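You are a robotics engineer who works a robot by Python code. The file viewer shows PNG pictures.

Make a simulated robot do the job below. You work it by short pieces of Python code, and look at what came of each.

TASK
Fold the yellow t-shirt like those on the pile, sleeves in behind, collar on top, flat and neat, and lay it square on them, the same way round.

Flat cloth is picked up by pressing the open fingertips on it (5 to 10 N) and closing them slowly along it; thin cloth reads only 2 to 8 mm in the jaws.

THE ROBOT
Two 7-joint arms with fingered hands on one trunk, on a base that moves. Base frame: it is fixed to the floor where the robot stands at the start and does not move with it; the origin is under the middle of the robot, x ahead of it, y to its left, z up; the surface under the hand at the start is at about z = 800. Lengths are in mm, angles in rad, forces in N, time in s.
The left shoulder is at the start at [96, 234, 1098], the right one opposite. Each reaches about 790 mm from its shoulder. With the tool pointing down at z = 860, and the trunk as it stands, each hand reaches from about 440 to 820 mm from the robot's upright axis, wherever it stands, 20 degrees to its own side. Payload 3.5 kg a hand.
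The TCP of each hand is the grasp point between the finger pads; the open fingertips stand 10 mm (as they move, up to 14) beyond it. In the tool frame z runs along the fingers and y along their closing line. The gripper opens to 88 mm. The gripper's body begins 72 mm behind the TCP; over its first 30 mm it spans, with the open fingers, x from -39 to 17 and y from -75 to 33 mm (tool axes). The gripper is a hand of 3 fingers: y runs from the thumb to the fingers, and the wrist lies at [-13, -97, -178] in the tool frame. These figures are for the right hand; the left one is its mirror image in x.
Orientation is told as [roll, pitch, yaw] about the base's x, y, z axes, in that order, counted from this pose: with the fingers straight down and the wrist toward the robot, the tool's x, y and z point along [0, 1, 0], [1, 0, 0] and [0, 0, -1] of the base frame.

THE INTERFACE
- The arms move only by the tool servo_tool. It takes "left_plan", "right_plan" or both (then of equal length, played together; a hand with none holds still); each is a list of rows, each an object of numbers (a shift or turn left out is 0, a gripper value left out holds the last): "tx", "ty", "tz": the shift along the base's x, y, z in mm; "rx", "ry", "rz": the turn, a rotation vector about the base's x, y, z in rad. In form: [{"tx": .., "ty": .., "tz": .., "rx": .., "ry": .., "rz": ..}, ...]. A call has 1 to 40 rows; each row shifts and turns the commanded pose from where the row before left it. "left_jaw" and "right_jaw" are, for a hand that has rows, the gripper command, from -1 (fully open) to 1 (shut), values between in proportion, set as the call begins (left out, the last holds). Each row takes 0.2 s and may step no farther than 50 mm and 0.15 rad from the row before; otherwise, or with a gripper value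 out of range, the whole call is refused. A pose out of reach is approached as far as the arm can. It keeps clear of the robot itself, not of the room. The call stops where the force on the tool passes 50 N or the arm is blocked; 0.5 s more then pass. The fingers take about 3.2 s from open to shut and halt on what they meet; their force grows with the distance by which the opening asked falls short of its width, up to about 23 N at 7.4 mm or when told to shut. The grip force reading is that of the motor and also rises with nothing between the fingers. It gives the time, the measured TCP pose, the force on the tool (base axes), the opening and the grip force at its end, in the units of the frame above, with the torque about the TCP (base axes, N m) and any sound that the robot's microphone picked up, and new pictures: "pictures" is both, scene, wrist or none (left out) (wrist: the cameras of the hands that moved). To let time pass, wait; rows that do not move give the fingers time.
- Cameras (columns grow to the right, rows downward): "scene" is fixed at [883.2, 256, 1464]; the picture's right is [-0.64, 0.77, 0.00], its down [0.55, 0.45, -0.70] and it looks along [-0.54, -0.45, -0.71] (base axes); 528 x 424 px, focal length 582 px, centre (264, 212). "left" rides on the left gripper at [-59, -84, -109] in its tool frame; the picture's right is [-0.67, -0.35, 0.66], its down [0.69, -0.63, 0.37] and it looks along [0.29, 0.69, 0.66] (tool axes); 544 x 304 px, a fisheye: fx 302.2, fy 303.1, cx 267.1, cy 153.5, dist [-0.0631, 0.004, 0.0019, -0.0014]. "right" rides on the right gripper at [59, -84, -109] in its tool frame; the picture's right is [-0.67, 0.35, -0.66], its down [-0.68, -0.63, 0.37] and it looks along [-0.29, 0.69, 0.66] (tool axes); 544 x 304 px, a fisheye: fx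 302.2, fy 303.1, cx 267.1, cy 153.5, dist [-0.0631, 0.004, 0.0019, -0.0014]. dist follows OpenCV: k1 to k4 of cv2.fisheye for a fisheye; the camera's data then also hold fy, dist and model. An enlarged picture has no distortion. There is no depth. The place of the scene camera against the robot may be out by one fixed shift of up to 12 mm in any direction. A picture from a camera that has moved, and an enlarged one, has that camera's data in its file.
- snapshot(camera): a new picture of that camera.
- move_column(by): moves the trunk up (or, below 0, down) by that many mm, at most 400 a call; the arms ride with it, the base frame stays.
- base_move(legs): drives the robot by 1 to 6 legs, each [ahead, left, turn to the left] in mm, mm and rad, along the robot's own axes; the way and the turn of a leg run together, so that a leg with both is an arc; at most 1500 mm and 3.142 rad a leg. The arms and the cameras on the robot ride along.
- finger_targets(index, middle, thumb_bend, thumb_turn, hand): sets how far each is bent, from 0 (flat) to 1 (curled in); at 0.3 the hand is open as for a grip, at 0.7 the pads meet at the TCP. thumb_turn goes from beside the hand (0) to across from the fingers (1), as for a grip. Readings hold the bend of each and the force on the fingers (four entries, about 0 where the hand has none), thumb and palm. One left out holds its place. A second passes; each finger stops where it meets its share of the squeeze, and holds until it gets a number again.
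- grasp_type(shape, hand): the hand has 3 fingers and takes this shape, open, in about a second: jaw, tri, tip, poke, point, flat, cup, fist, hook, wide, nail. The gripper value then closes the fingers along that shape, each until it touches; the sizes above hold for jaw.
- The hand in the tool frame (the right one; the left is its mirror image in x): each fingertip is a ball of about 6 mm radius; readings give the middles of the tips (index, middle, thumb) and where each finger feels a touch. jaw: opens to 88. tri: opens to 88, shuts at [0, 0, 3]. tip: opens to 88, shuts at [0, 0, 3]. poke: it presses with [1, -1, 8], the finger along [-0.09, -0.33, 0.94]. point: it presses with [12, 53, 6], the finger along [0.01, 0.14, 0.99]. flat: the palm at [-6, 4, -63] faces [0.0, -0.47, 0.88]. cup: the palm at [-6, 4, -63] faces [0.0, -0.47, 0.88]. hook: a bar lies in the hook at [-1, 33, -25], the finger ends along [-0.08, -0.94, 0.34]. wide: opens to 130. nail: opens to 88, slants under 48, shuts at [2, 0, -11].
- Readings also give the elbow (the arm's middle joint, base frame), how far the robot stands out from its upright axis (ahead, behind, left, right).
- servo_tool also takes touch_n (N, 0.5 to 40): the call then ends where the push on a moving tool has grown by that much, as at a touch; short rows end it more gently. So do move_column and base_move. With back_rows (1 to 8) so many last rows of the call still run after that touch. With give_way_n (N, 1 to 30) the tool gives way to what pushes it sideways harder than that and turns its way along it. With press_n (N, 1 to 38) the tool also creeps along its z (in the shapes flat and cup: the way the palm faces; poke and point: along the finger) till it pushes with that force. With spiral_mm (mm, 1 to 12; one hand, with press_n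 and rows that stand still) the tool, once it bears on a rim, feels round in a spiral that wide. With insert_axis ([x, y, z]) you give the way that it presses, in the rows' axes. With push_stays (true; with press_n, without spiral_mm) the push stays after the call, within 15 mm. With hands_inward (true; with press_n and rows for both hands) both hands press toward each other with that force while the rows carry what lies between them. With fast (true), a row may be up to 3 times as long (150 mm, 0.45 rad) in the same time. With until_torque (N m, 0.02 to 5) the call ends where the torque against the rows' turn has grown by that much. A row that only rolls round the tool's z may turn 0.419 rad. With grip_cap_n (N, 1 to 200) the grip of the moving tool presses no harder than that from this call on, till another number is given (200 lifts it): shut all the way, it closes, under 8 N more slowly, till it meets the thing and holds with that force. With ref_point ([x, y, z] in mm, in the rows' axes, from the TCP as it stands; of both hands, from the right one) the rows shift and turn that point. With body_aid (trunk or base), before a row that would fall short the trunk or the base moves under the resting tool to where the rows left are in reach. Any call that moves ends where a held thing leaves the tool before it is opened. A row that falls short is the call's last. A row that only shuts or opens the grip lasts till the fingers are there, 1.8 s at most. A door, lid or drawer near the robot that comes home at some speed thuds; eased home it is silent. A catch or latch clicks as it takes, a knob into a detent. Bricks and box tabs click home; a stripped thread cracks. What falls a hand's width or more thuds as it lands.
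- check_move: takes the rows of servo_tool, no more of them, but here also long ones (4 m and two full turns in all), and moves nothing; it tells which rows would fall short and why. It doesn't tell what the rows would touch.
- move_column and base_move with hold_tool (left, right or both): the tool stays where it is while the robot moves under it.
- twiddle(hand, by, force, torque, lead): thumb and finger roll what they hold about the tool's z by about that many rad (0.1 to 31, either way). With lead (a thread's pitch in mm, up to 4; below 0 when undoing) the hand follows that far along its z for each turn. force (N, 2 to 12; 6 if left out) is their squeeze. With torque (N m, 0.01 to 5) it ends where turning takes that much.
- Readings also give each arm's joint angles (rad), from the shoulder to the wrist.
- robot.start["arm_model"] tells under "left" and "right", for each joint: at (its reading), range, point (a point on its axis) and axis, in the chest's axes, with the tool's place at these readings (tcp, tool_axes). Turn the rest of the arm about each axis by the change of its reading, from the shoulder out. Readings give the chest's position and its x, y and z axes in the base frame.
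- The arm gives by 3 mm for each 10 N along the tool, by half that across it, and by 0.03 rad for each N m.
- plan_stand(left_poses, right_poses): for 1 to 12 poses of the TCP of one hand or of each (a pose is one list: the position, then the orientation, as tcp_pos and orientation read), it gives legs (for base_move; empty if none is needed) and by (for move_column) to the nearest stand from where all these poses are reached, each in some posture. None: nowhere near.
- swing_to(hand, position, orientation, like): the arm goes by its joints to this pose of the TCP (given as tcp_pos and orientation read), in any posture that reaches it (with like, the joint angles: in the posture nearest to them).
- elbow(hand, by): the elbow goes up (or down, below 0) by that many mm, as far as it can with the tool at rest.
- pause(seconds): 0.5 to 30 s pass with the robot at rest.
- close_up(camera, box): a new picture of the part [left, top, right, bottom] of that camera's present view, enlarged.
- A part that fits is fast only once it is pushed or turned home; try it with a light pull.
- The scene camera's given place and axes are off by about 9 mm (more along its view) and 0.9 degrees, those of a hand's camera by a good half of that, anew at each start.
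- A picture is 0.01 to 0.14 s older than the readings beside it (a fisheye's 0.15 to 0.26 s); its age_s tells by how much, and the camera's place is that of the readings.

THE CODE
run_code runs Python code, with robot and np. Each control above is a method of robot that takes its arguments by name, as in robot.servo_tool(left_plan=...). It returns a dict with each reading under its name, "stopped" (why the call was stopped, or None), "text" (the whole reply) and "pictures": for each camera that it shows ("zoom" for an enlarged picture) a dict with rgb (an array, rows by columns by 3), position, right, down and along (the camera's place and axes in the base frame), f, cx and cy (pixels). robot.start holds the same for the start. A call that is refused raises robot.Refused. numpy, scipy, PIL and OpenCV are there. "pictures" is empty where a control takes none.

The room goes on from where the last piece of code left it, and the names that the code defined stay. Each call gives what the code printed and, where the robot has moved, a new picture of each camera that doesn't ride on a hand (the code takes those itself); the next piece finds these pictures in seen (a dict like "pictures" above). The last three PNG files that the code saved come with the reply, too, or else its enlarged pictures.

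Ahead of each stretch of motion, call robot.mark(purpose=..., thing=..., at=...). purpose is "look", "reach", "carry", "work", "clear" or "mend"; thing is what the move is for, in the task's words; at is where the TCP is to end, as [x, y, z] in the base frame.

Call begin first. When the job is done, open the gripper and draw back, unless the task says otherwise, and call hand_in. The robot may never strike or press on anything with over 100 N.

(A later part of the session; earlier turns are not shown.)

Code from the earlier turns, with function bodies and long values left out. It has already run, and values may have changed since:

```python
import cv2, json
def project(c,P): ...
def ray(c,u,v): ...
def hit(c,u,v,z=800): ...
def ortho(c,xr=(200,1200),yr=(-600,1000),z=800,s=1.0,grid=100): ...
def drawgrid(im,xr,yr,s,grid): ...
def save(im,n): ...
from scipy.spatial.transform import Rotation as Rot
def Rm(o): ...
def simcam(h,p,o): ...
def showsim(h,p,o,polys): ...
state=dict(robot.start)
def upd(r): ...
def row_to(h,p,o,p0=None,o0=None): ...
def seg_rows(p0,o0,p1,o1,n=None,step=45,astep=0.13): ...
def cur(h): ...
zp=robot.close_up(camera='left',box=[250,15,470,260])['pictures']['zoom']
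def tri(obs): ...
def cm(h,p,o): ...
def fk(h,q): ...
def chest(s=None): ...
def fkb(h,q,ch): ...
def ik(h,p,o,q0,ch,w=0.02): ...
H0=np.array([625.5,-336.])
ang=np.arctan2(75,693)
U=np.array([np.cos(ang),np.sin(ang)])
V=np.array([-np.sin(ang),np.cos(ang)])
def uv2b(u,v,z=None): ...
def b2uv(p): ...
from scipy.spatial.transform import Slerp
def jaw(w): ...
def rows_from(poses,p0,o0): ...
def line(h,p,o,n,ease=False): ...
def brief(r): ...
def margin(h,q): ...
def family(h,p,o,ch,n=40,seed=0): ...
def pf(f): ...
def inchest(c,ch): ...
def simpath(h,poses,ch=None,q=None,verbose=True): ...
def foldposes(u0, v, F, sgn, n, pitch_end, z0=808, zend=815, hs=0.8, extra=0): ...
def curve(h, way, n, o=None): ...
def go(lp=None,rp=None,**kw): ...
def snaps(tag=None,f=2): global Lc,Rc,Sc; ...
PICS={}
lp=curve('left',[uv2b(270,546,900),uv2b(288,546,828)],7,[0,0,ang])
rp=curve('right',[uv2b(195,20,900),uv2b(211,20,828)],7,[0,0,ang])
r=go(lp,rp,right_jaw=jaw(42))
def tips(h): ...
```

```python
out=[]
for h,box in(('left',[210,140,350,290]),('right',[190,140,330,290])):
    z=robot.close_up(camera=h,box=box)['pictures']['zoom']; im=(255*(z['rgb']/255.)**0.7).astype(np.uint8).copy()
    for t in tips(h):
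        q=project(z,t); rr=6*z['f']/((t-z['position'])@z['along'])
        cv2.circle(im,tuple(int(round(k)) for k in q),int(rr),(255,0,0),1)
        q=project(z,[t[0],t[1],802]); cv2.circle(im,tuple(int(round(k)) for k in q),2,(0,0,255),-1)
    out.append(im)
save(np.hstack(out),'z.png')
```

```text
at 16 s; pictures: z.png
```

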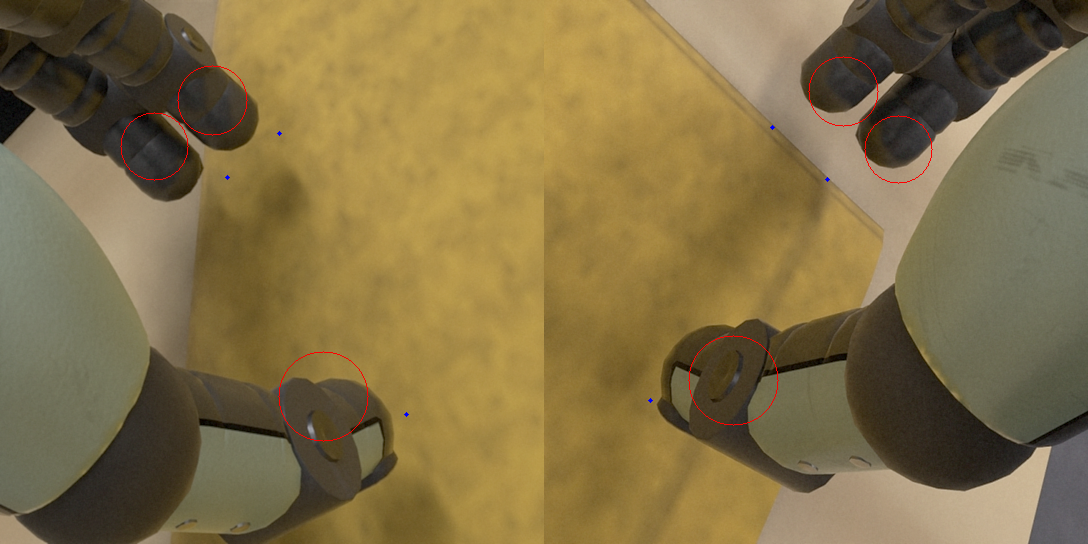

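```python
def uvrow(du=0,dv=0,dz=0): d=du*U+dv*V; return dict(tx=float(d[0]),ty=float(d[1]),tz=float(dz))
Z=dict(tx=0.,ty=0.,tz=0.)
robot.mark(purpose='reach',thing='far sleeve and far hem corner of the yellow t-shirt',at=uv2b(289,545,810).tolist())
r=upd(robot.servo_tool(left_plan=[uvrow(-3,-2,-5)]+[Z]*7,right_plan=[uvrow(-8,0,-5)]+[Z]*7,press_n=7)); brief(r)
print([b2uv(t).round() for t in tips('left')],[b2uv(t).round() for t in tips('right')],tips('left')[:,2],tips('right')[:,2])
snaps('press1')
```

```text
t 18.1 stopped None
left [853.0, 235.7, 812.4] [-0.003, 0.005, 0.11] F [-0.7, -0.6, 0.3] w 43.7 g 0.1 ff [0.0, 0.0, 0.0, 0.0, 0.0, 0.1] 
   q [1.997, 0.688, -0.637, 0.613, 1.253, -1.573, 0.82] elb [480.0, 284.0, 911.0]
right [827.4, -293.3, 811.3] [-0.002, 0.002, 0.11] F [-0.1, -0.2, 7.5] w 41.8 g 0.0 ff [0.0, 0.0, 0.0, 0.0, 0.0, 0.0] 
   q [1.885, 0.918, -0.681, 0.829, 1.532, -1.555, 0.585] elb [458.0, -356.0, 899.0]
chest [124.0, 0.1, 896.6] 0.52 travel [-11.0, 443.0] base [-2.9, -1.9, -0.001] out [910.0, 250.0, 360.0, 430.0]
[array([315., 540.]), array([316., 553.]), array([260., 544.])] [array([232.,  26.]), array([232.,  11.]), array([178.,  20.])] [808.57776328 809.53144687 810.53873342] [808.33561166 807.96521319 808.25641236]
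at 18 s; pictures: scene, h.png
```

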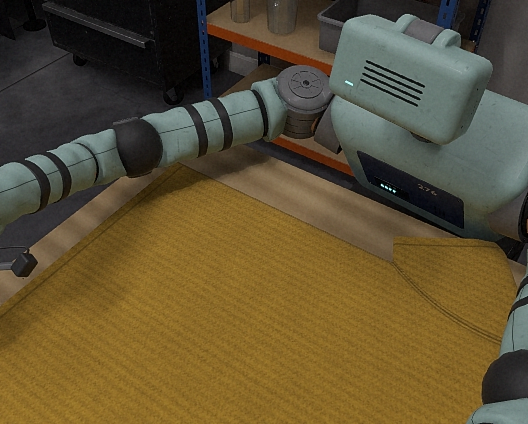

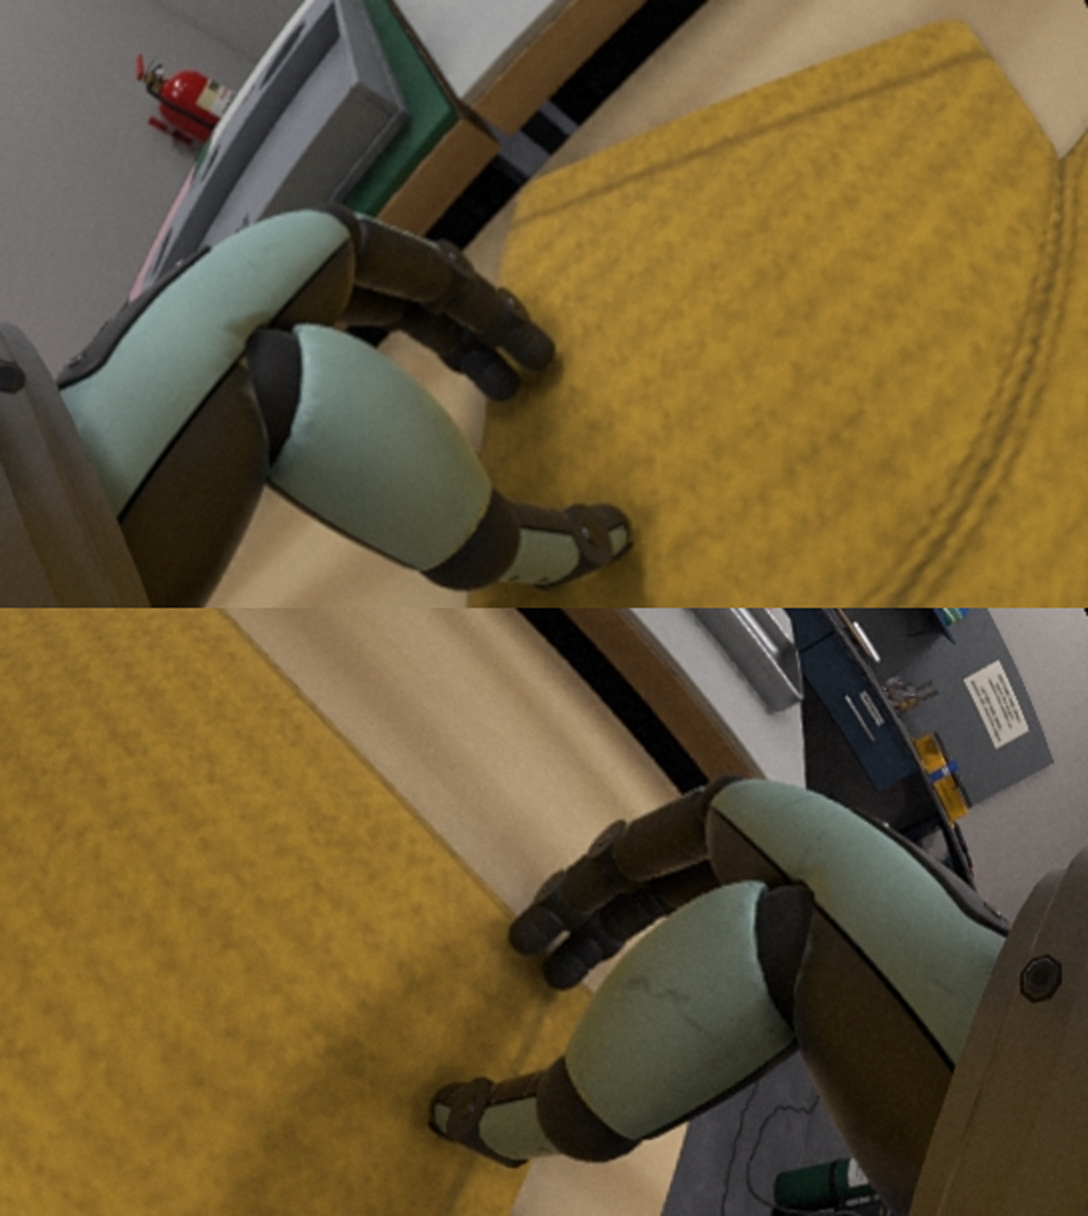

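```python
r=upd(robot.servo_tool(left_plan=[Z]*5,right_plan=[Z]*5,press_n=7)); brief(r)
print(tips('left')[:,2],tips('right')[:,2])
```

```text
t 19.3 stopped None
left [852.5, 235.8, 810.6] [-0.004, -0.002, 0.108] F [1.3, 0.0, 7.9] w 44.4 g 0.1 ff [0.1, 0.0, 0.1, 0.0, 0.0, 0.1] 
   q [1.983, 0.691, -0.635, 0.63, 1.25, -1.566, 0.826] elb [479.0, 287.0, 908.0]
right [826.8, -293.5, 811.4] [0.0, 0.0, 0.11] F [0.0, 0.5, 7.0] w 42.2 g 0.0 ff [0.0, 0.0, 0.1, 0.0, 0.0, 0.0] 
   q [1.883, 0.916, -0.681, 0.827, 1.532, -1.552, 0.583] elb [458.0, -355.0, 899.0]
chest [123.0, -0.1, 896.9] 0.519 travel [-11.0, 443.0] base [-2.9, -1.9, -0.001] out [910.0, 250.0, 360.0, 430.0]
[807.27783386 807.91962713 808.54262004] [808.5 808.1 808.3]
at 19 s; pictures: scene
```

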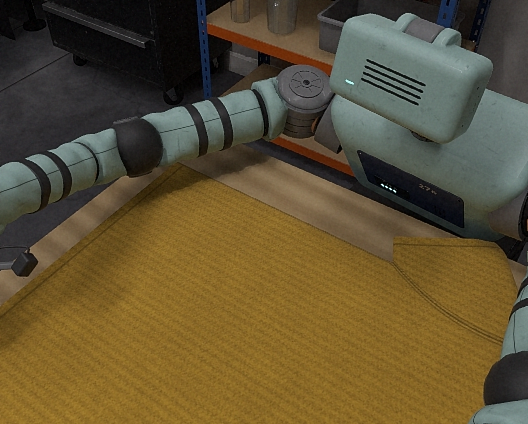

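```python
robot.mark(purpose='work',thing='pinch the far sleeve and hem corner of the yellow t-shirt',at=uv2b(268,544,811).tolist())
r=upd(robot.servo_tool(left_plan=[uvrow(-2.5)]*8+[Z]*4,right_plan=[uvrow(-2.4)]*8+[Z]*4,left_jaw=1,right_jaw=1,press_n=7)); brief(r)
print([b2uv(t).round() for t in tips('left')],[b2uv(t).round() for t in tips('right')],tips('left')[:,2],tips('right')[:,2])
snaps('pinch1')
```

```text
t 22.2 stopped None
left [831.4, 232.8, 811.2] [-0.003, 0.003, 0.108] F [-0.2, -1.2, 5.7] w 0.0 g 23.2 ff [0.0, 0.1, 0.0, 0.0, 0.0, 0.0] 
   q [1.897, 0.763, -0.611, 0.871, 1.302, -1.698, 0.977] elb [473.0, 314.0, 889.0]
right [806.9, -295.5, 812.0] [0.0, 0.0, 0.108] F [-0.4, 0.3, 5.4] w 0.0 g 23.0 ff [0.0, 0.1, 0.0, 0.0, 0.0, 0.0] 
   q [1.817, 0.995, -0.667, 1.005, 1.569, -1.6, 0.688] elb [446.0, -380.0, 890.0]
chest [123.2, -0.1, 896.7] 0.519 travel [-11.0, 443.0] base [-3.0, -1.9, -0.001] out [870.0, 250.0, 390.0, 450.0]
[array([269., 538.]), array([266., 553.]), array([258., 543.])] [array([188.,  27.]), array([185.,  10.]), array([177.,  21.])] [807.20513592 808.26852628 808.02402876] [808.  808.7 809.4]
at 22 s; pictures: scene, h.png
```

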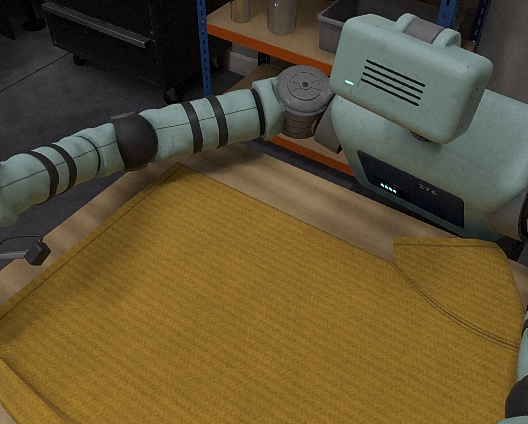

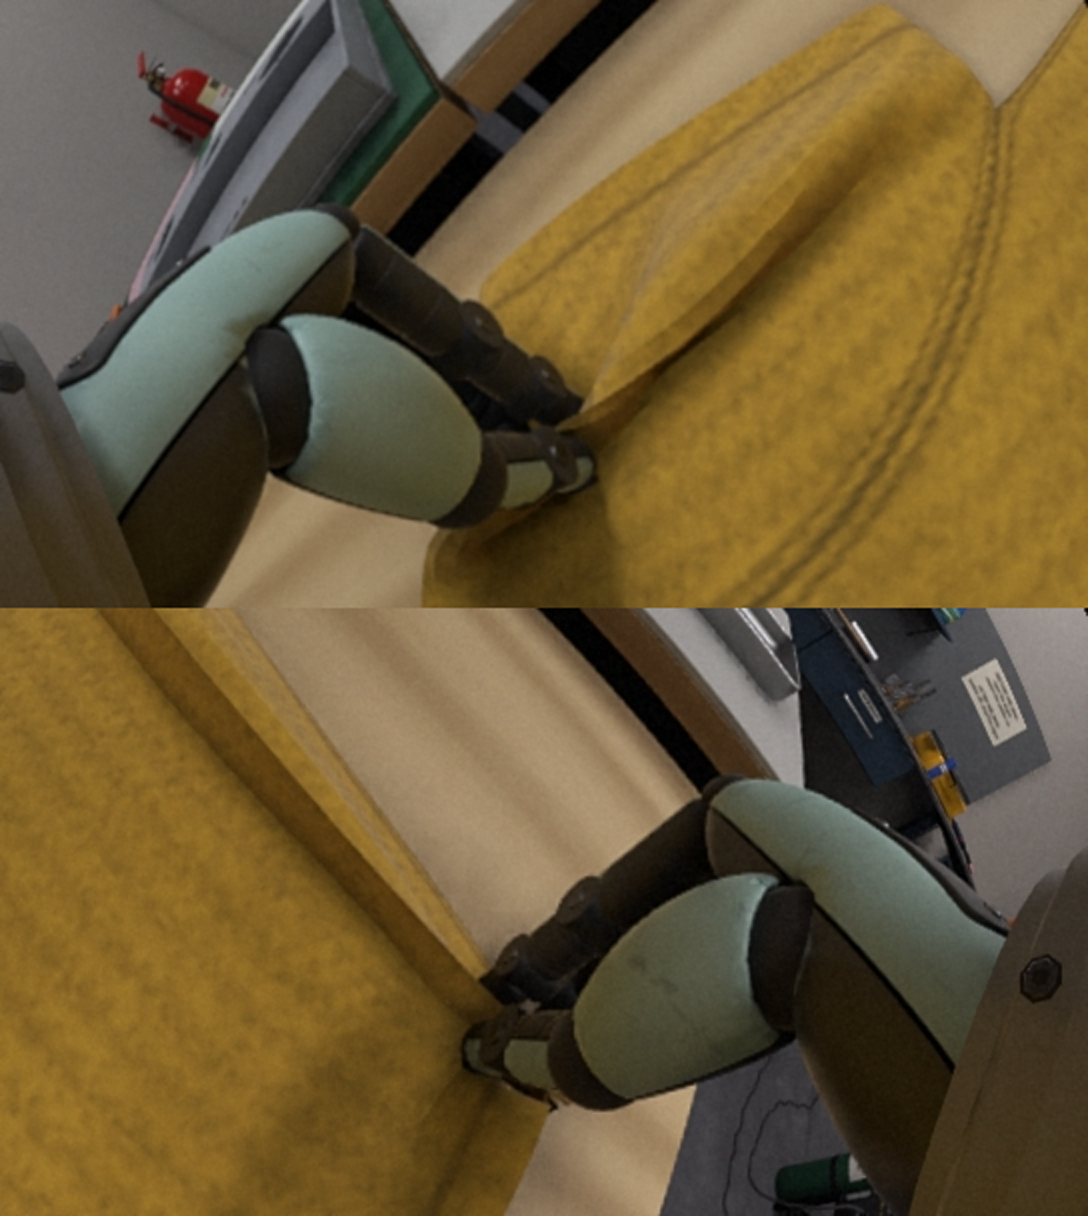

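```python
def arc(h,F,uend,zend,th0,th1,n,pitch_end,hs,u0,z0,v,yaw=None,vend=None):
    yaw=ang if yaw is None else yaw; P=[]; c=(u0+uend)/2; r=(u0-uend)/2; vend=v if vend is None else vend
    for k in range(1,n+1):
        th=th0+(th1-th0)*k/n; t=th/np.pi
        P.append((uv2b(c+r*np.cos(th),v+(vend-v)*t,z0+(zend-z0)*t+hs*abs(r)*np.sin(th)),[0,pitch_end*t,yaw]))
    return P
gl=b2uv(cur('left')[0]); gr=b2uv(cur('right')[0]); print(gl,gr)
A_l=dict(F=136,uend=8,zend=822,pitch_end=-0.55,hs=0.85,u0=gl[0],z0=811,v=gl[1])
A_r=dict(F=136,uend=90,zend=822,pitch_end=-0.55,hs=1.0,u0=gr[0],z0=812,v=gr[1]-2)
Pl=arc('left',th0=0,th1=np.pi/2,n=9,**A_l); Pr=arc('right',th0=0,th1=np.pi/2,n=9,**A_r)
robot.mark(purpose='work',thing='fold the far side and sleeve of the yellow t-shirt in',at=uv2b(8,gl[1],822).tolist())
r=go(rows_from(Pl,*cur('left')),rows_from(Pr,*cur('right')))
snaps('apex1')
```

```text
[265.90574125 543.34370961] [184.70457361  20.74681871]
t 25.3 stopped None
left [701.5, 219.6, 924.9] [0.002, -0.274, 0.11] F [0.7, -2.0, 0.4] w 0.0 g 23.1 ff [0.1, 0.0, 0.0, 0.0, 0.0, 0.0] 
   q [1.796, 1.101, -0.518, 1.778, 1.569, -2.126, 1.602] elb [428.0, 409.0, 901.0]
right [761.4, -303.5, 861.1] [0.003, -0.271, 0.101] F [-0.1, 0.1, 0.2] w 0.0 g 23.1 ff [0.1, 0.1, 0.1, 0.0, 0.1, 0.0] 
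   q [1.609, 1.265, -0.546, 1.531, 1.484, -1.436, 0.892] elb [389.0, -453.0, 884.0]
chest [124.4, -0.2, 896.5] 0.521 travel [-11.0, 443.0] base [-2.9, -1.9, -0.001] out [790.0, 250.0, 490.0, 530.0]
at 26 s; pictures: scene, h.png
```

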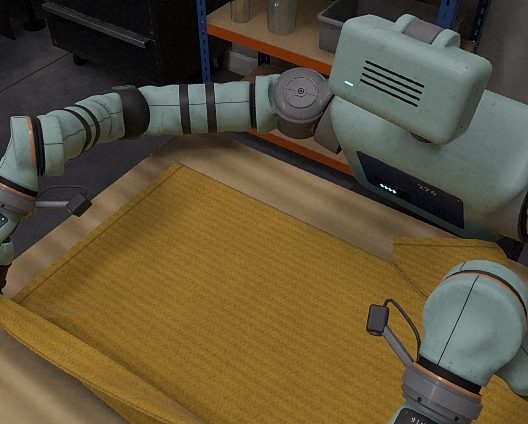

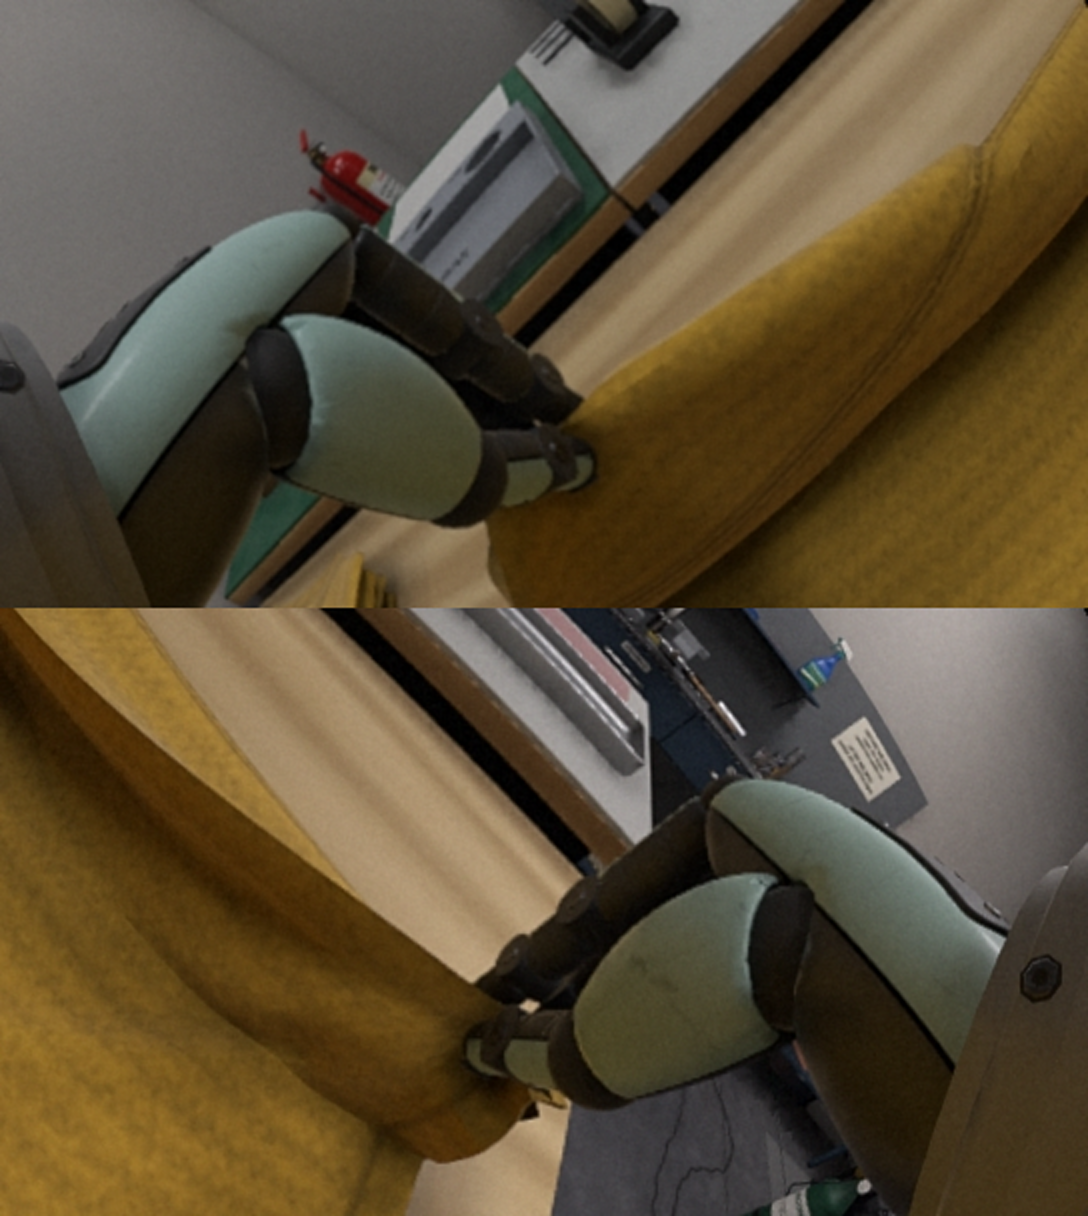

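```python
r=upd(robot.move_column(by=100,hold_tool='both')); brief(r)
Pl=arc('left',th0=np.pi/2,th1=np.pi,n=10,**A_l); Pr=arc('right',th0=np.pi/2,th1=np.pi,n=10,**A_r)
simpath('left',Pl[1::2]); simpath('right',Pr[1::2])
print(robot.check_move(left_plan=rows_from(Pl,*cur('left')),right_plan=rows_from(Pr,*cur('right')))['text'])
zb2=robot.close_up(camera='scene',box=[140,110,240,200])['pictures']['zoom']
zd=robot.close_up(camera='scene',box=[0,240,230,424])['pictures']['zoom']
save(np.hstack([zb2['rgb'],zd['rgb']]),'z.png')
```

```text
t 28.2 stopped None
left [702.6, 219.4, 922.7] [0.002, -0.271, 0.11] F [-0.4, -1.8, 0.1] w 0.0 g 23.0 ff [0.1, 0.0, 0.0, 0.0, 0.0, 0.0] 
   q [1.375, 0.965, -0.641, 1.679, 1.154, -1.688, 1.431] elb [367.0, 408.0, 969.0]
right [761.7, -303.8, 859.4] [0.003, -0.269, 0.101] F [-1.7, -0.5, 0.5] w 0.0 g 22.7 ff [0.0, 0.0, 0.0, 0.1, 0.0, 0.0] 
   q [1.302, 1.03, -0.677, 1.293, 1.225, -1.058, 0.716] elb [351.0, -427.0, 962.0]
chest [68.1, -0.2, 1021.2] 0.316 travel [-111.0, 343.0] base [-2.9, -1.9, -0.001] out [790.0, 240.0, 480.0, 500.0]
[664. 215. 922.] err 0.0 0.0 elb [352. 427. 960.] j5 [421. 367. 989.] j6 [ 514.  211. 1059.] m 0.63
[628. 211. 907.] err 0.0 0.0 elb [334. 443. 948.] j5 [396. 375. 974.] j6 [ 471.  207. 1036.] m 0.44
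[599. 208. 884.] err 0.0 0.0 elb [316. 453. 931.] j5 [373. 379. 951.] j6 [ 436.  203. 1004.] m 0.3
[581. 206. 855.] err 0.0 0.0 elb [299. 459. 911.] j5 [353. 381. 923.] j6 [411. 200. 965.] m 0.23
[575. 205. 822.] err 0.0 0.0 elb [285. 461. 893.] j5 [339. 382. 895.] j6 [399. 199. 923.] m 0.23
[ 745. -304.  863.] err 0.0 0.0 elb [ 337. -442.  955.] j5 [ 430. -423.  964.] j6 [ 598. -333. 1000.] m 1.1
[ 732. -306.  857.] err 0.0 0.0 elb [ 320. -455.  946.] j5 [ 413. -433.  953.] j6 [ 578. -335.  986.] m 1.0
[ 722. -307.  848.] err 0.0 0.0 elb [ 305. -464.  934.] j5 [ 398. -439.  939.] j6 [ 561. -337.  968.] m 0.93
[ 715. -307.  836.] err 0.0 0.0 elb [ 293. -467.  918.] j5 [ 385. -441.  921.] j6 [ 548. -338.  946.] m 0.88
[ 713. -308.  822.] err 0.0 0.0 elb [ 283. -466.  900.] j5 [ 376. -441.  900.] j6 [ 540. -339.  923.] m 0.87
every row is in reach
left fingertips at the last pose, as now bent (base frame): [[580.0, 201.0, 822.0], [576.0, 213.0, 821.0], [569.0, 205.0, 817.0]]
right fingertips at the last pose, as now bent (base frame): [[717.0, -301.0, 822.0], [716.0, -317.0, 821.0], [707.0, -308.0, 817.0]]
at 29 s; pictures: scene, z.png
```

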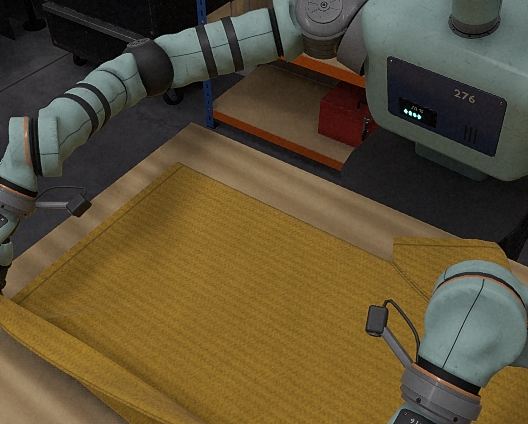

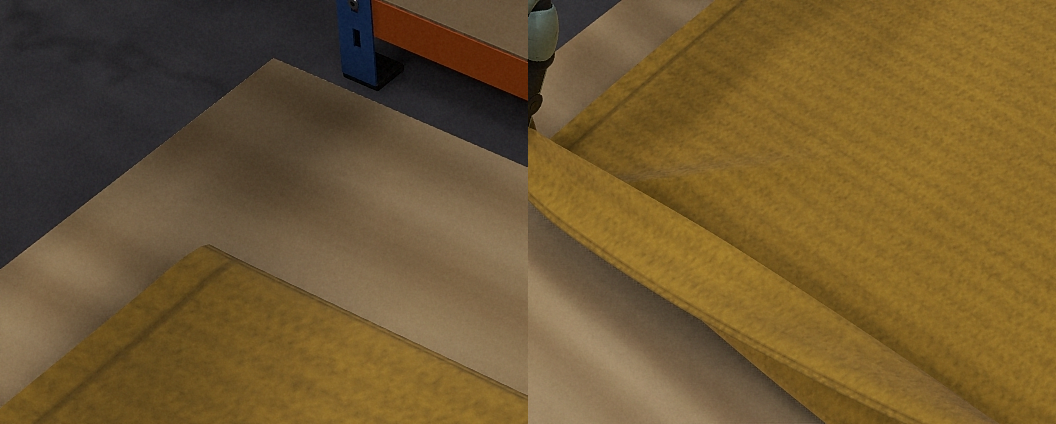

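```python
r=go(rows_from(Pl,*cur('left')),rows_from(Pr,*cur('right')))
snaps('end1')
zd=robot.close_up(camera='scene',box=[0,150,400,424])['pictures']['zoom']
save(ortho(Sc,xr=(300,900),yr=(-420,320),z=805,s=1.4,grid=50),'o.png')
```

```text
t 32.5 stopped None
left [574.6, 205.1, 824.0] [0.004, -0.548, 0.099] F [-0.1, -1.8, 1.9] w 0.0 g 22.9 ff [0.1, 0.0, 0.0, 0.0, 0.1, 0.0] 
   q [0.906, 1.072, -0.754, 2.299, 0.548, -1.728, 1.88] elb [283.0, 462.0, 896.0]
right [713.3, -307.5, 823.5] [-0.002, -0.55, 0.115] F [-0.5, 0.5, 0.6] w 0.0 g 22.6 ff [0.1, 0.0, 0.0, 0.1, 0.1, 0.0] 
   q [0.899, 1.096, -0.51, 1.655, 0.674, -0.757, 0.986] elb [281.0, -469.0, 907.0]
chest [66.3, -0.2, 1022.1] 0.314 travel [-111.0, 343.0] base [-2.9, -1.9, -0.001] out [730.0, 240.0, 530.0, 540.0]
at 33 s; pictures: scene, h.png, o.png
```

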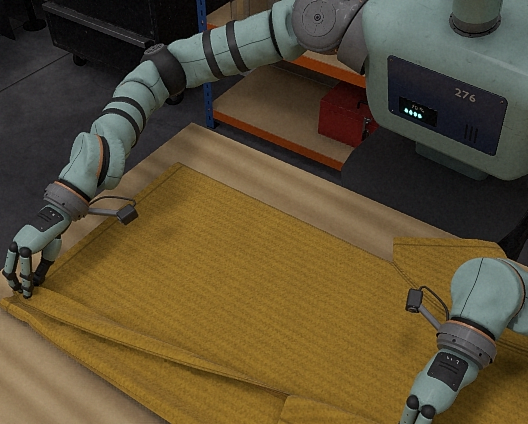

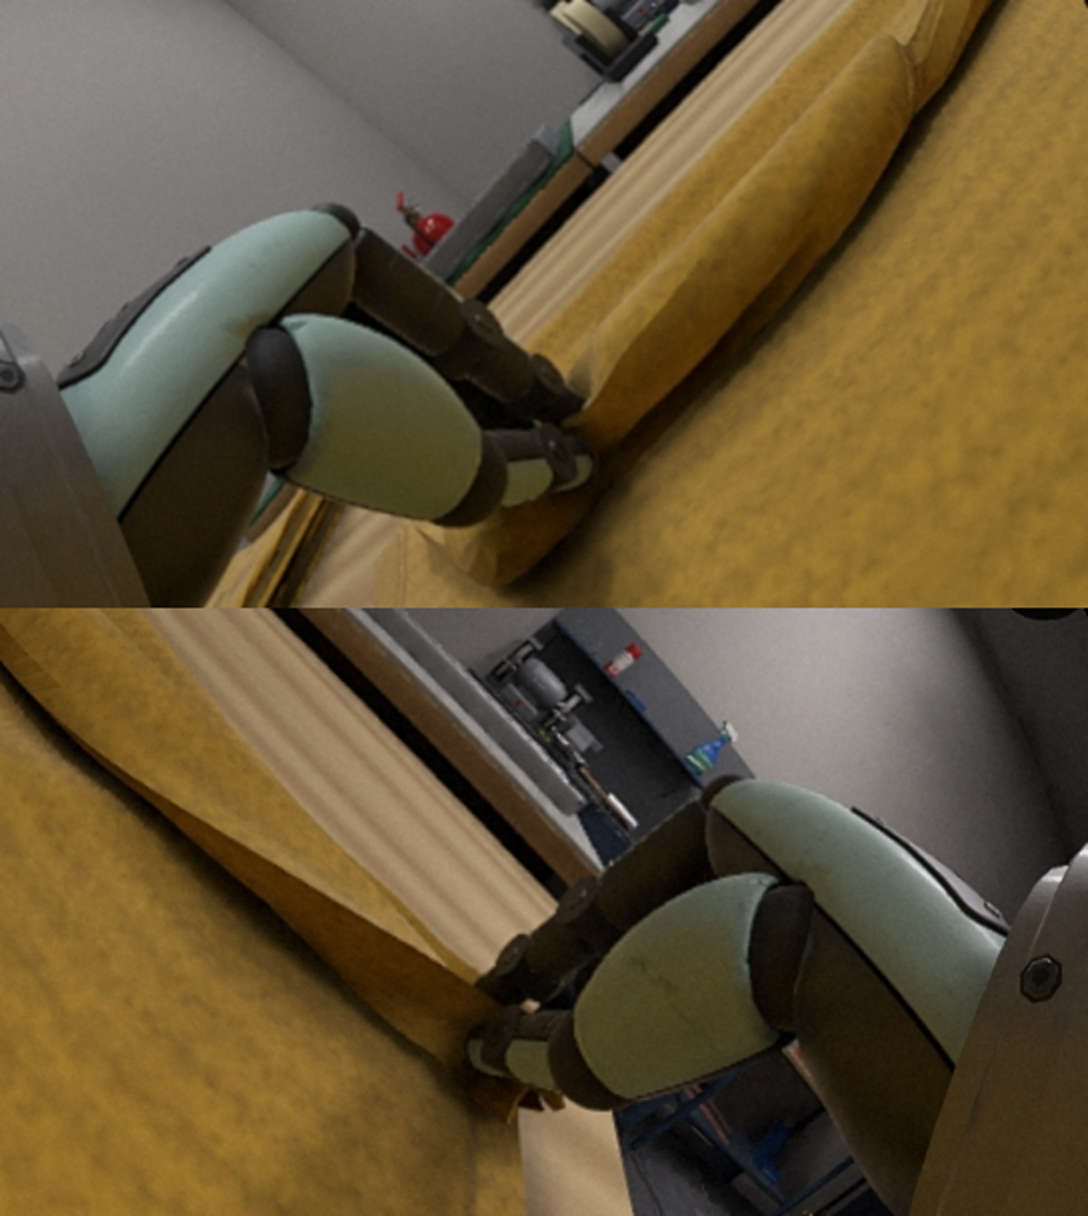

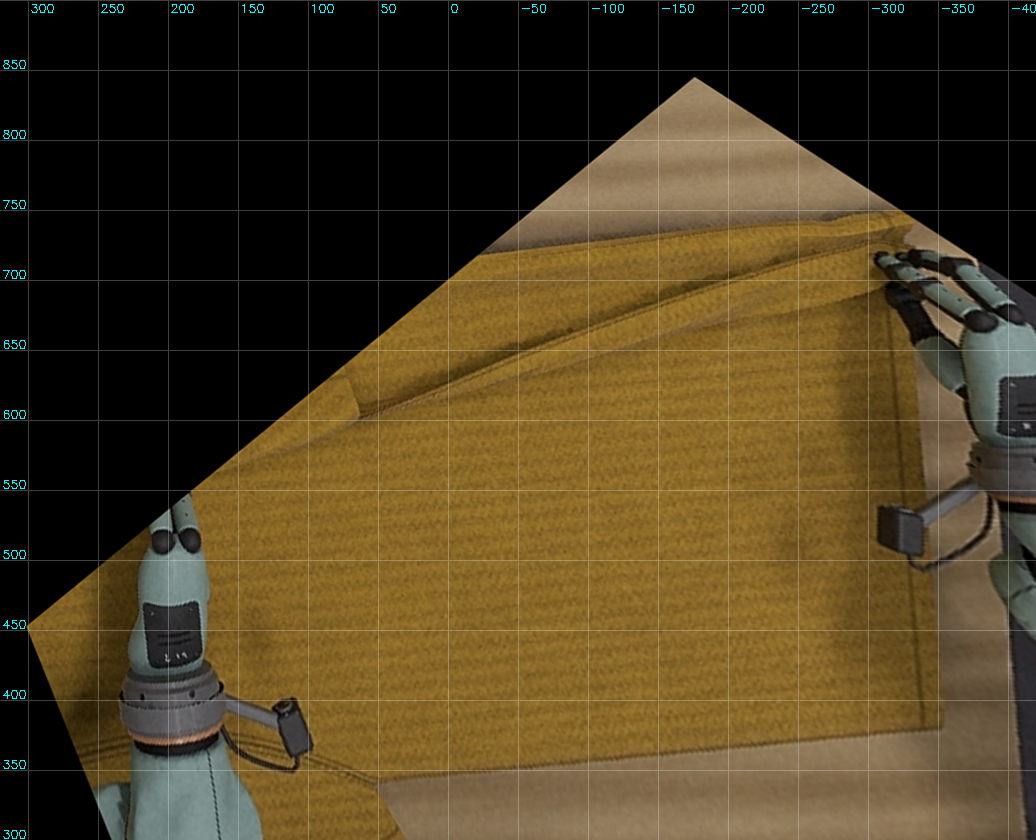

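```python
zq=robot.close_up(camera='left',box=[95,225,185,304])['pictures']['zoom']; save(zq['rgb'],'z1.png')
def ortho_uv(c,ur=(-300,300),vr=(-60,760),z=805,s=1.4,grid=50):
    us=np.arange(ur[1],ur[0],-1/s); vs=np.arange(vr[1],vr[0],-1/s)
    A,B=np.meshgrid(us,vs,indexing='ij'); X=H0[0]+A*U[0]+B*V[0]; Y=H0[1]+A*U[1]+B*V[1]
    uv=project(c,np.stack([X,Y,np.full_like(X,z)],-1)).astype(np.float32)
    im=cv2.remap(np.ascontiguousarray(c['rgb']),uv[...,0],uv[...,1],cv2.INTER_CUBIC,borderValue=(0,0,0))
    return drawgrid(im,ur,vr,s,grid) if grid else im
save(ortho_uv(zd,ur=(-280,200),vr=(-40,600),z=803,s=1.8),'o.png')
print(zq['position'])
for t in tips('right'): print(project(zd,t))
save(zd['rgb'],'z2.png')
```

```text
[452.5 132.3 873.3]
[ 34.48525762 249.65598995]
[ 26.33699419 241.20777334]
[ 39.56266495 243.05661775]
at 33 s; pictures: z1.png, o.png, z2.png
```

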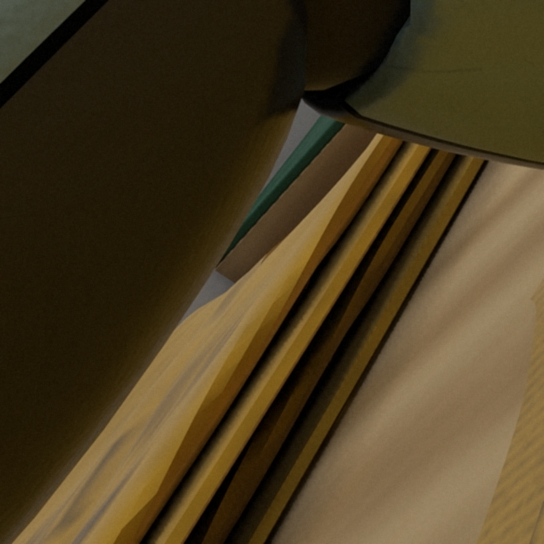

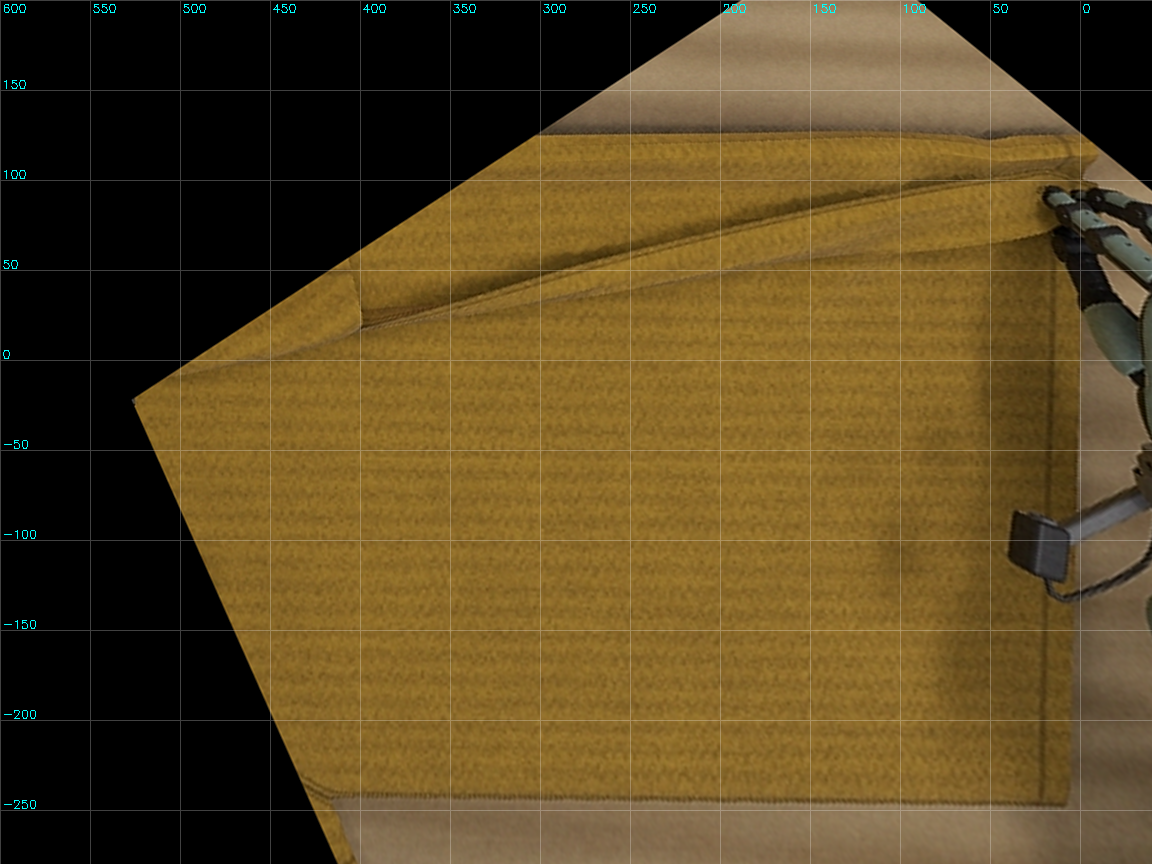

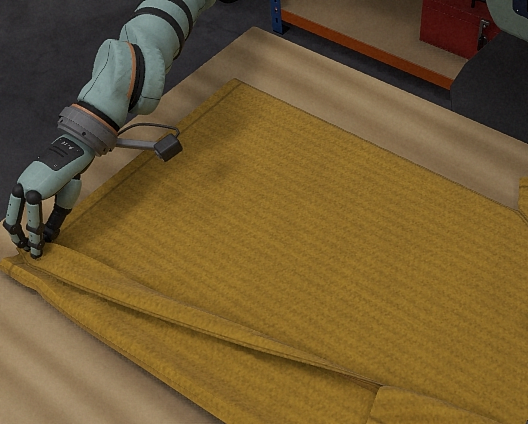

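```python
print('bottom',[hit(zq,u,v,800).round() for u,v in((487,163),(372,360),(268,543))])
def hity(c,u,v,y):
    d=ray(c,u,v); return c['position']+d*(y-c['position'][1])/d[1]
for y in (480,490,500):
    print(y,[hity(zq,u,v,y).round() for u,v in((487,163),(372,360),(268,543),(383,137),(290,300),(150,500),(250,290),(100,500))])
ims=[ortho(zp,xr=(460,900),yr=(450,820),z=z,s=1.2,grid=50) for z in (840,850)]
save(np.hstack(ims),'o.png')
```

```text
bottom [array([743., 471., 800.]), array([669., 476., 800.]), array([618., 477., 800.])]
480 [array([751., 480., 798.]), array([672., 480., 799.]), array([619., 480., 799.]), array([736., 480., 834.]), array([674., 480., 829.]), array([615., 480., 830.]), array([670., 480., 840.]), array([610., 480., 840.])]
490 [array([760., 490., 796.]), array([678., 490., 797.]), array([624., 490., 797.]), array([744., 490., 833.]), array([680., 490., 828.]), array([619., 490., 829.]), array([676., 490., 839.]), array([614., 490., 839.])]
500 [array([769., 500., 794.]), array([684., 500., 795.]), array([629., 500., 795.]), array([752., 500., 831.]), array([686., 500., 826.]), array([624., 500., 828.]), array([682., 500., 838.]), array([619., 500., 838.])]
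at 33 s; pictures: o.png
```

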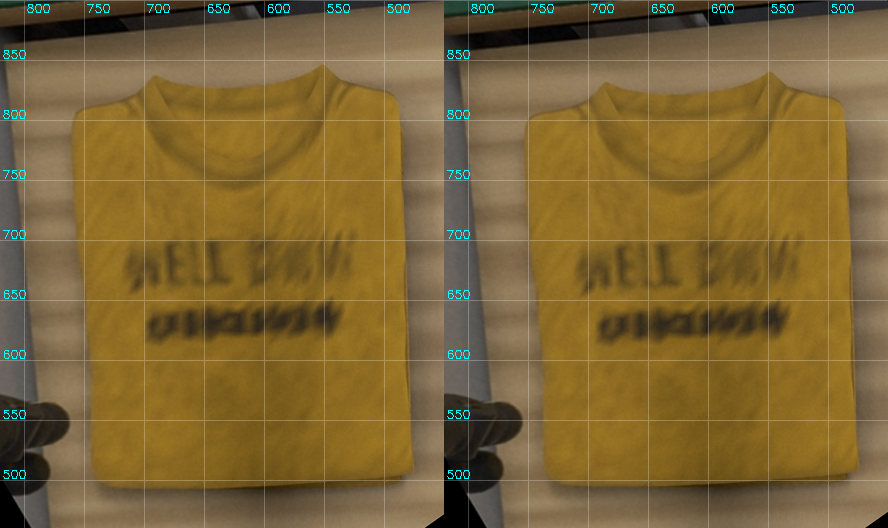

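```python
robot.mark(purpose='clear',thing='far side of the yellow t-shirt',at=uv2b(0,543,832).tolist())
lp=[uvrow(-1,0,1.2)]*6; rp=[uvrow(-1,0,1.2)]*6
r=go(lp,rp,left_jaw=jaw(30),right_jaw=jaw(30))
snaps('rel1')
zd=robot.close_up(camera='scene',box=[0,150,400,424])['pictures']['zoom']
save(ortho_uv(zd,ur=(-100,200),vr=(-40,560),z=803,s=1.8),'o.png')
```

```text
t 34.2 stopped None
left [569.1, 205.0, 830.8] [0.005, -0.548, 0.099] F [0.9, -1.9, -0.3] w 30.0 g 0.2 ff [0.1, 0.0, 0.1, 0.0, 0.0, 0.1] 
   q [0.904, 1.077, -0.735, 2.327, 0.574, -1.759, 1.885] elb [282.0, 463.0, 897.0]
right [708.0, -308.0, 830.7] [-0.002, -0.55, 0.115] F [-1.5, -0.6, -0.2] w 31.1 g 0.1 ff [0.1, 0.0, 0.0, 0.0, 0.0, 0.0] 
   q [0.892, 1.117, -0.499, 1.688, 0.689, -0.778, 1.0] elb [277.0, -473.0, 911.0]
chest [66.5, -0.3, 1022.0] 0.314 travel [-111.0, 343.0] base [-2.9, -1.9, -0.001] out [740.0, 240.0, 530.0, 550.0]
at 34 s; pictures: scene, h.png, o.png
```

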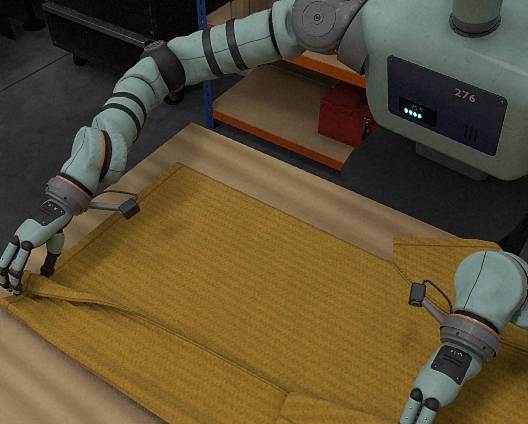

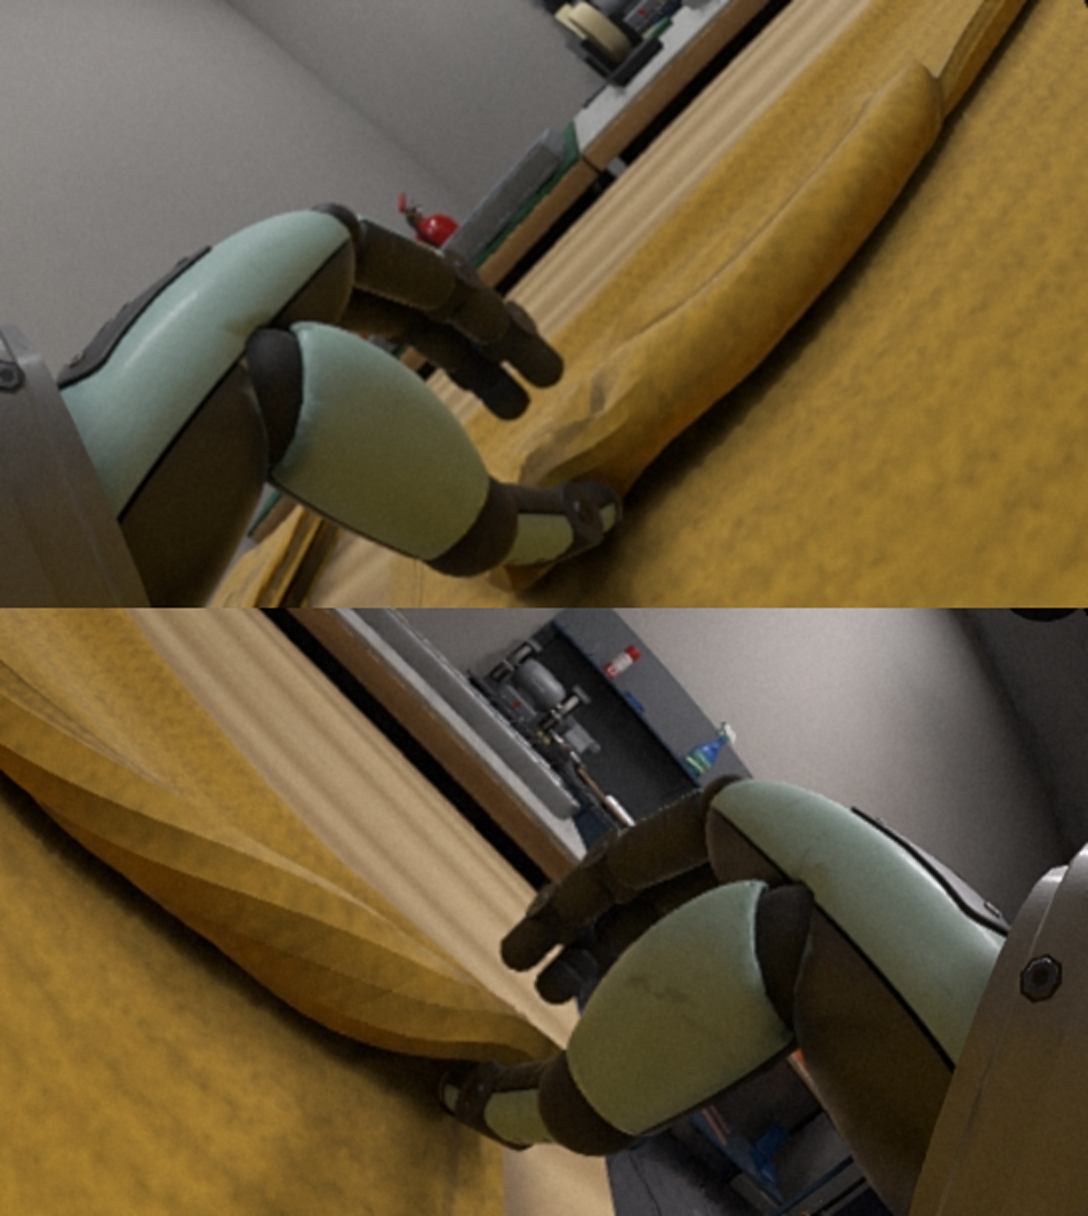

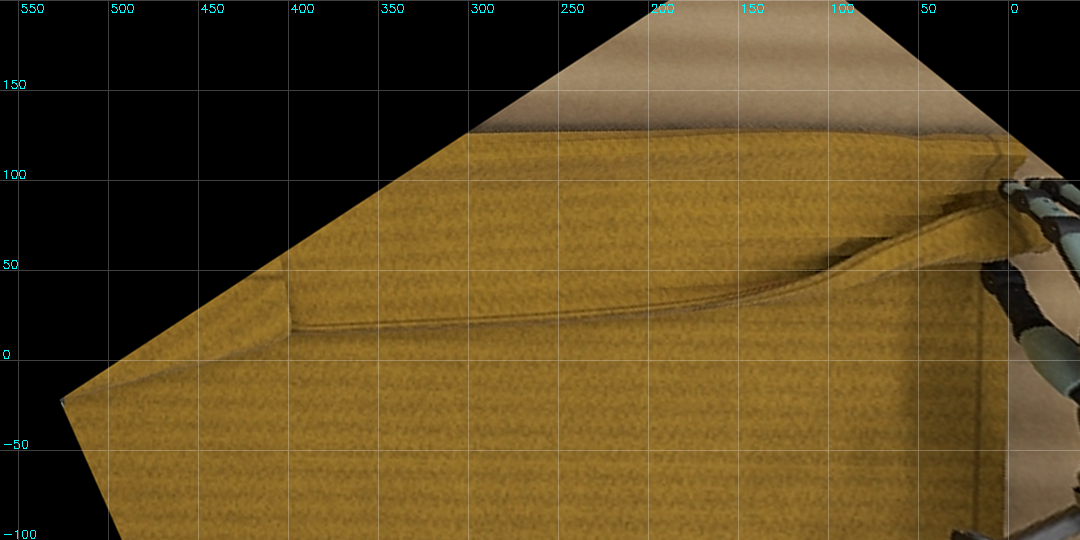

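```python
gl=b2uv(cur('left')[0]); gr=b2uv(cur('right')[0]); print(gl,gr)
Pr=[(uv2b(u,gr[1]+dv,z),[0,p,ang]) for u,dv,z,p in ((80,1,827,-0.42),(74,2,824,-0.29),(65,3,822,-0.16),(52,4,821,-0.05),(36,4,820,0),(18,4,820,0),(0,4,820,0),(-18,4,822,0),(-36,4,835,0),(-52,4,865,0),(-64,4,900,0),(-70,4,930,0))]
Pl=[(uv2b(u,gl[1],z),[0,p,ang]) for u,z,p in ((-6,832,-0.5),(-14,835,-0.44),(-21,841,-0.37),(-26,850,-0.3),(-29,862,-0.23),(-30,876,-0.16),(-30,892,-0.1),(-30,908,-0.05),(-30,924,0),(-30,938,0),(-30,950,0),(-30,960,0))]
o=simpath('left',Pl[::2]); 
robot.mark(purpose='clear',thing='far side of the yellow t-shirt',at=uv2b(-30,543,960).tolist())
r=go(rows_from(Pl,*cur('left')),rows_from(Pr,*cur('right')))
snaps('after1')
zd=robot.close_up(camera='scene',box=[0,150,400,424])['pictures']['zoom']
save(np.vstack([ortho_uv(zd,ur=(-100,200),vr=(-40,760),z=803,s=1.4),ortho_uv(Lc,ur=(-100,200),vr=(-40,760),z=805,s=1.4),ortho_uv(Rc,ur=(-100,200),vr=(-40,760),z=805,s=1.4)]),'o.png')
```

```text
[  2.13730322 543.92774514] [85.03376635 18.96071151]
[561. 204. 832.] err 0.0 0.0 elb [285. 462. 898.] j5 [337. 382. 905.] j6 [390. 198. 942.] m 0.18
[546. 203. 841.] err 0.0 0.0 elb [294. 462. 912.] j5 [343. 381. 926.] j6 [391. 199. 972.] m 0.16
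[538. 202. 862.] err 0.0 0.0 elb [309. 461. 940.] j5 [358. 382. 961.] j6 [ 403.  200. 1013.] m 0.18
[537. 202. 892.] err 0.0 0.0 elb [324. 458. 974.] j5 [ 374.  381. 1001.] j6 [ 422.  202. 1059.] m 0.26
[537. 202. 924.] err 0.0 0.0 elb [ 334.  453. 1004.] j5 [ 386.  379. 1038.] j6 [ 439.  204. 1102.] m 0.35
[537. 202. 950.] err 0.0 0.0 elb [ 337.  450. 1022.] j5 [ 388.  378. 1060.] j6 [ 439.  204. 1128.] m 0.38
t 37.1 stopped None
left [536.5, 201.0, 959.9] [-0.003, -0.003, 0.108] F [-0.7, -0.8, -1.7] w 30.0 g 0.1 ff [0.0, 0.0, 0.0, 0.1, 0.1, 0.0] 
   q [1.459, 1.192, -0.606, 2.14, 1.937, -2.241, 2.011] elb [338.0, 449.0, 1024.0]
right [552.5, -320.6, 930.8] [-0.002, -0.004, 0.106] F [0.1, 0.3, -0.4] w 31.1 g 0.1 ff [0.0, 0.0, 0.0, 0.0, 0.1, 0.0] 
   q [1.161, 1.625, -0.559, 2.023, 1.792, -1.445, 1.108] elb [229.0, -516.0, 1059.0]
chest [66.1, -0.3, 1022.1] 0.314 travel [-111.0, 343.0] base [-2.9, -1.9, -0.001] out [610.0, 240.0, 520.0, 580.0]
at 37 s; pictures: scene, h.png, o.png
```

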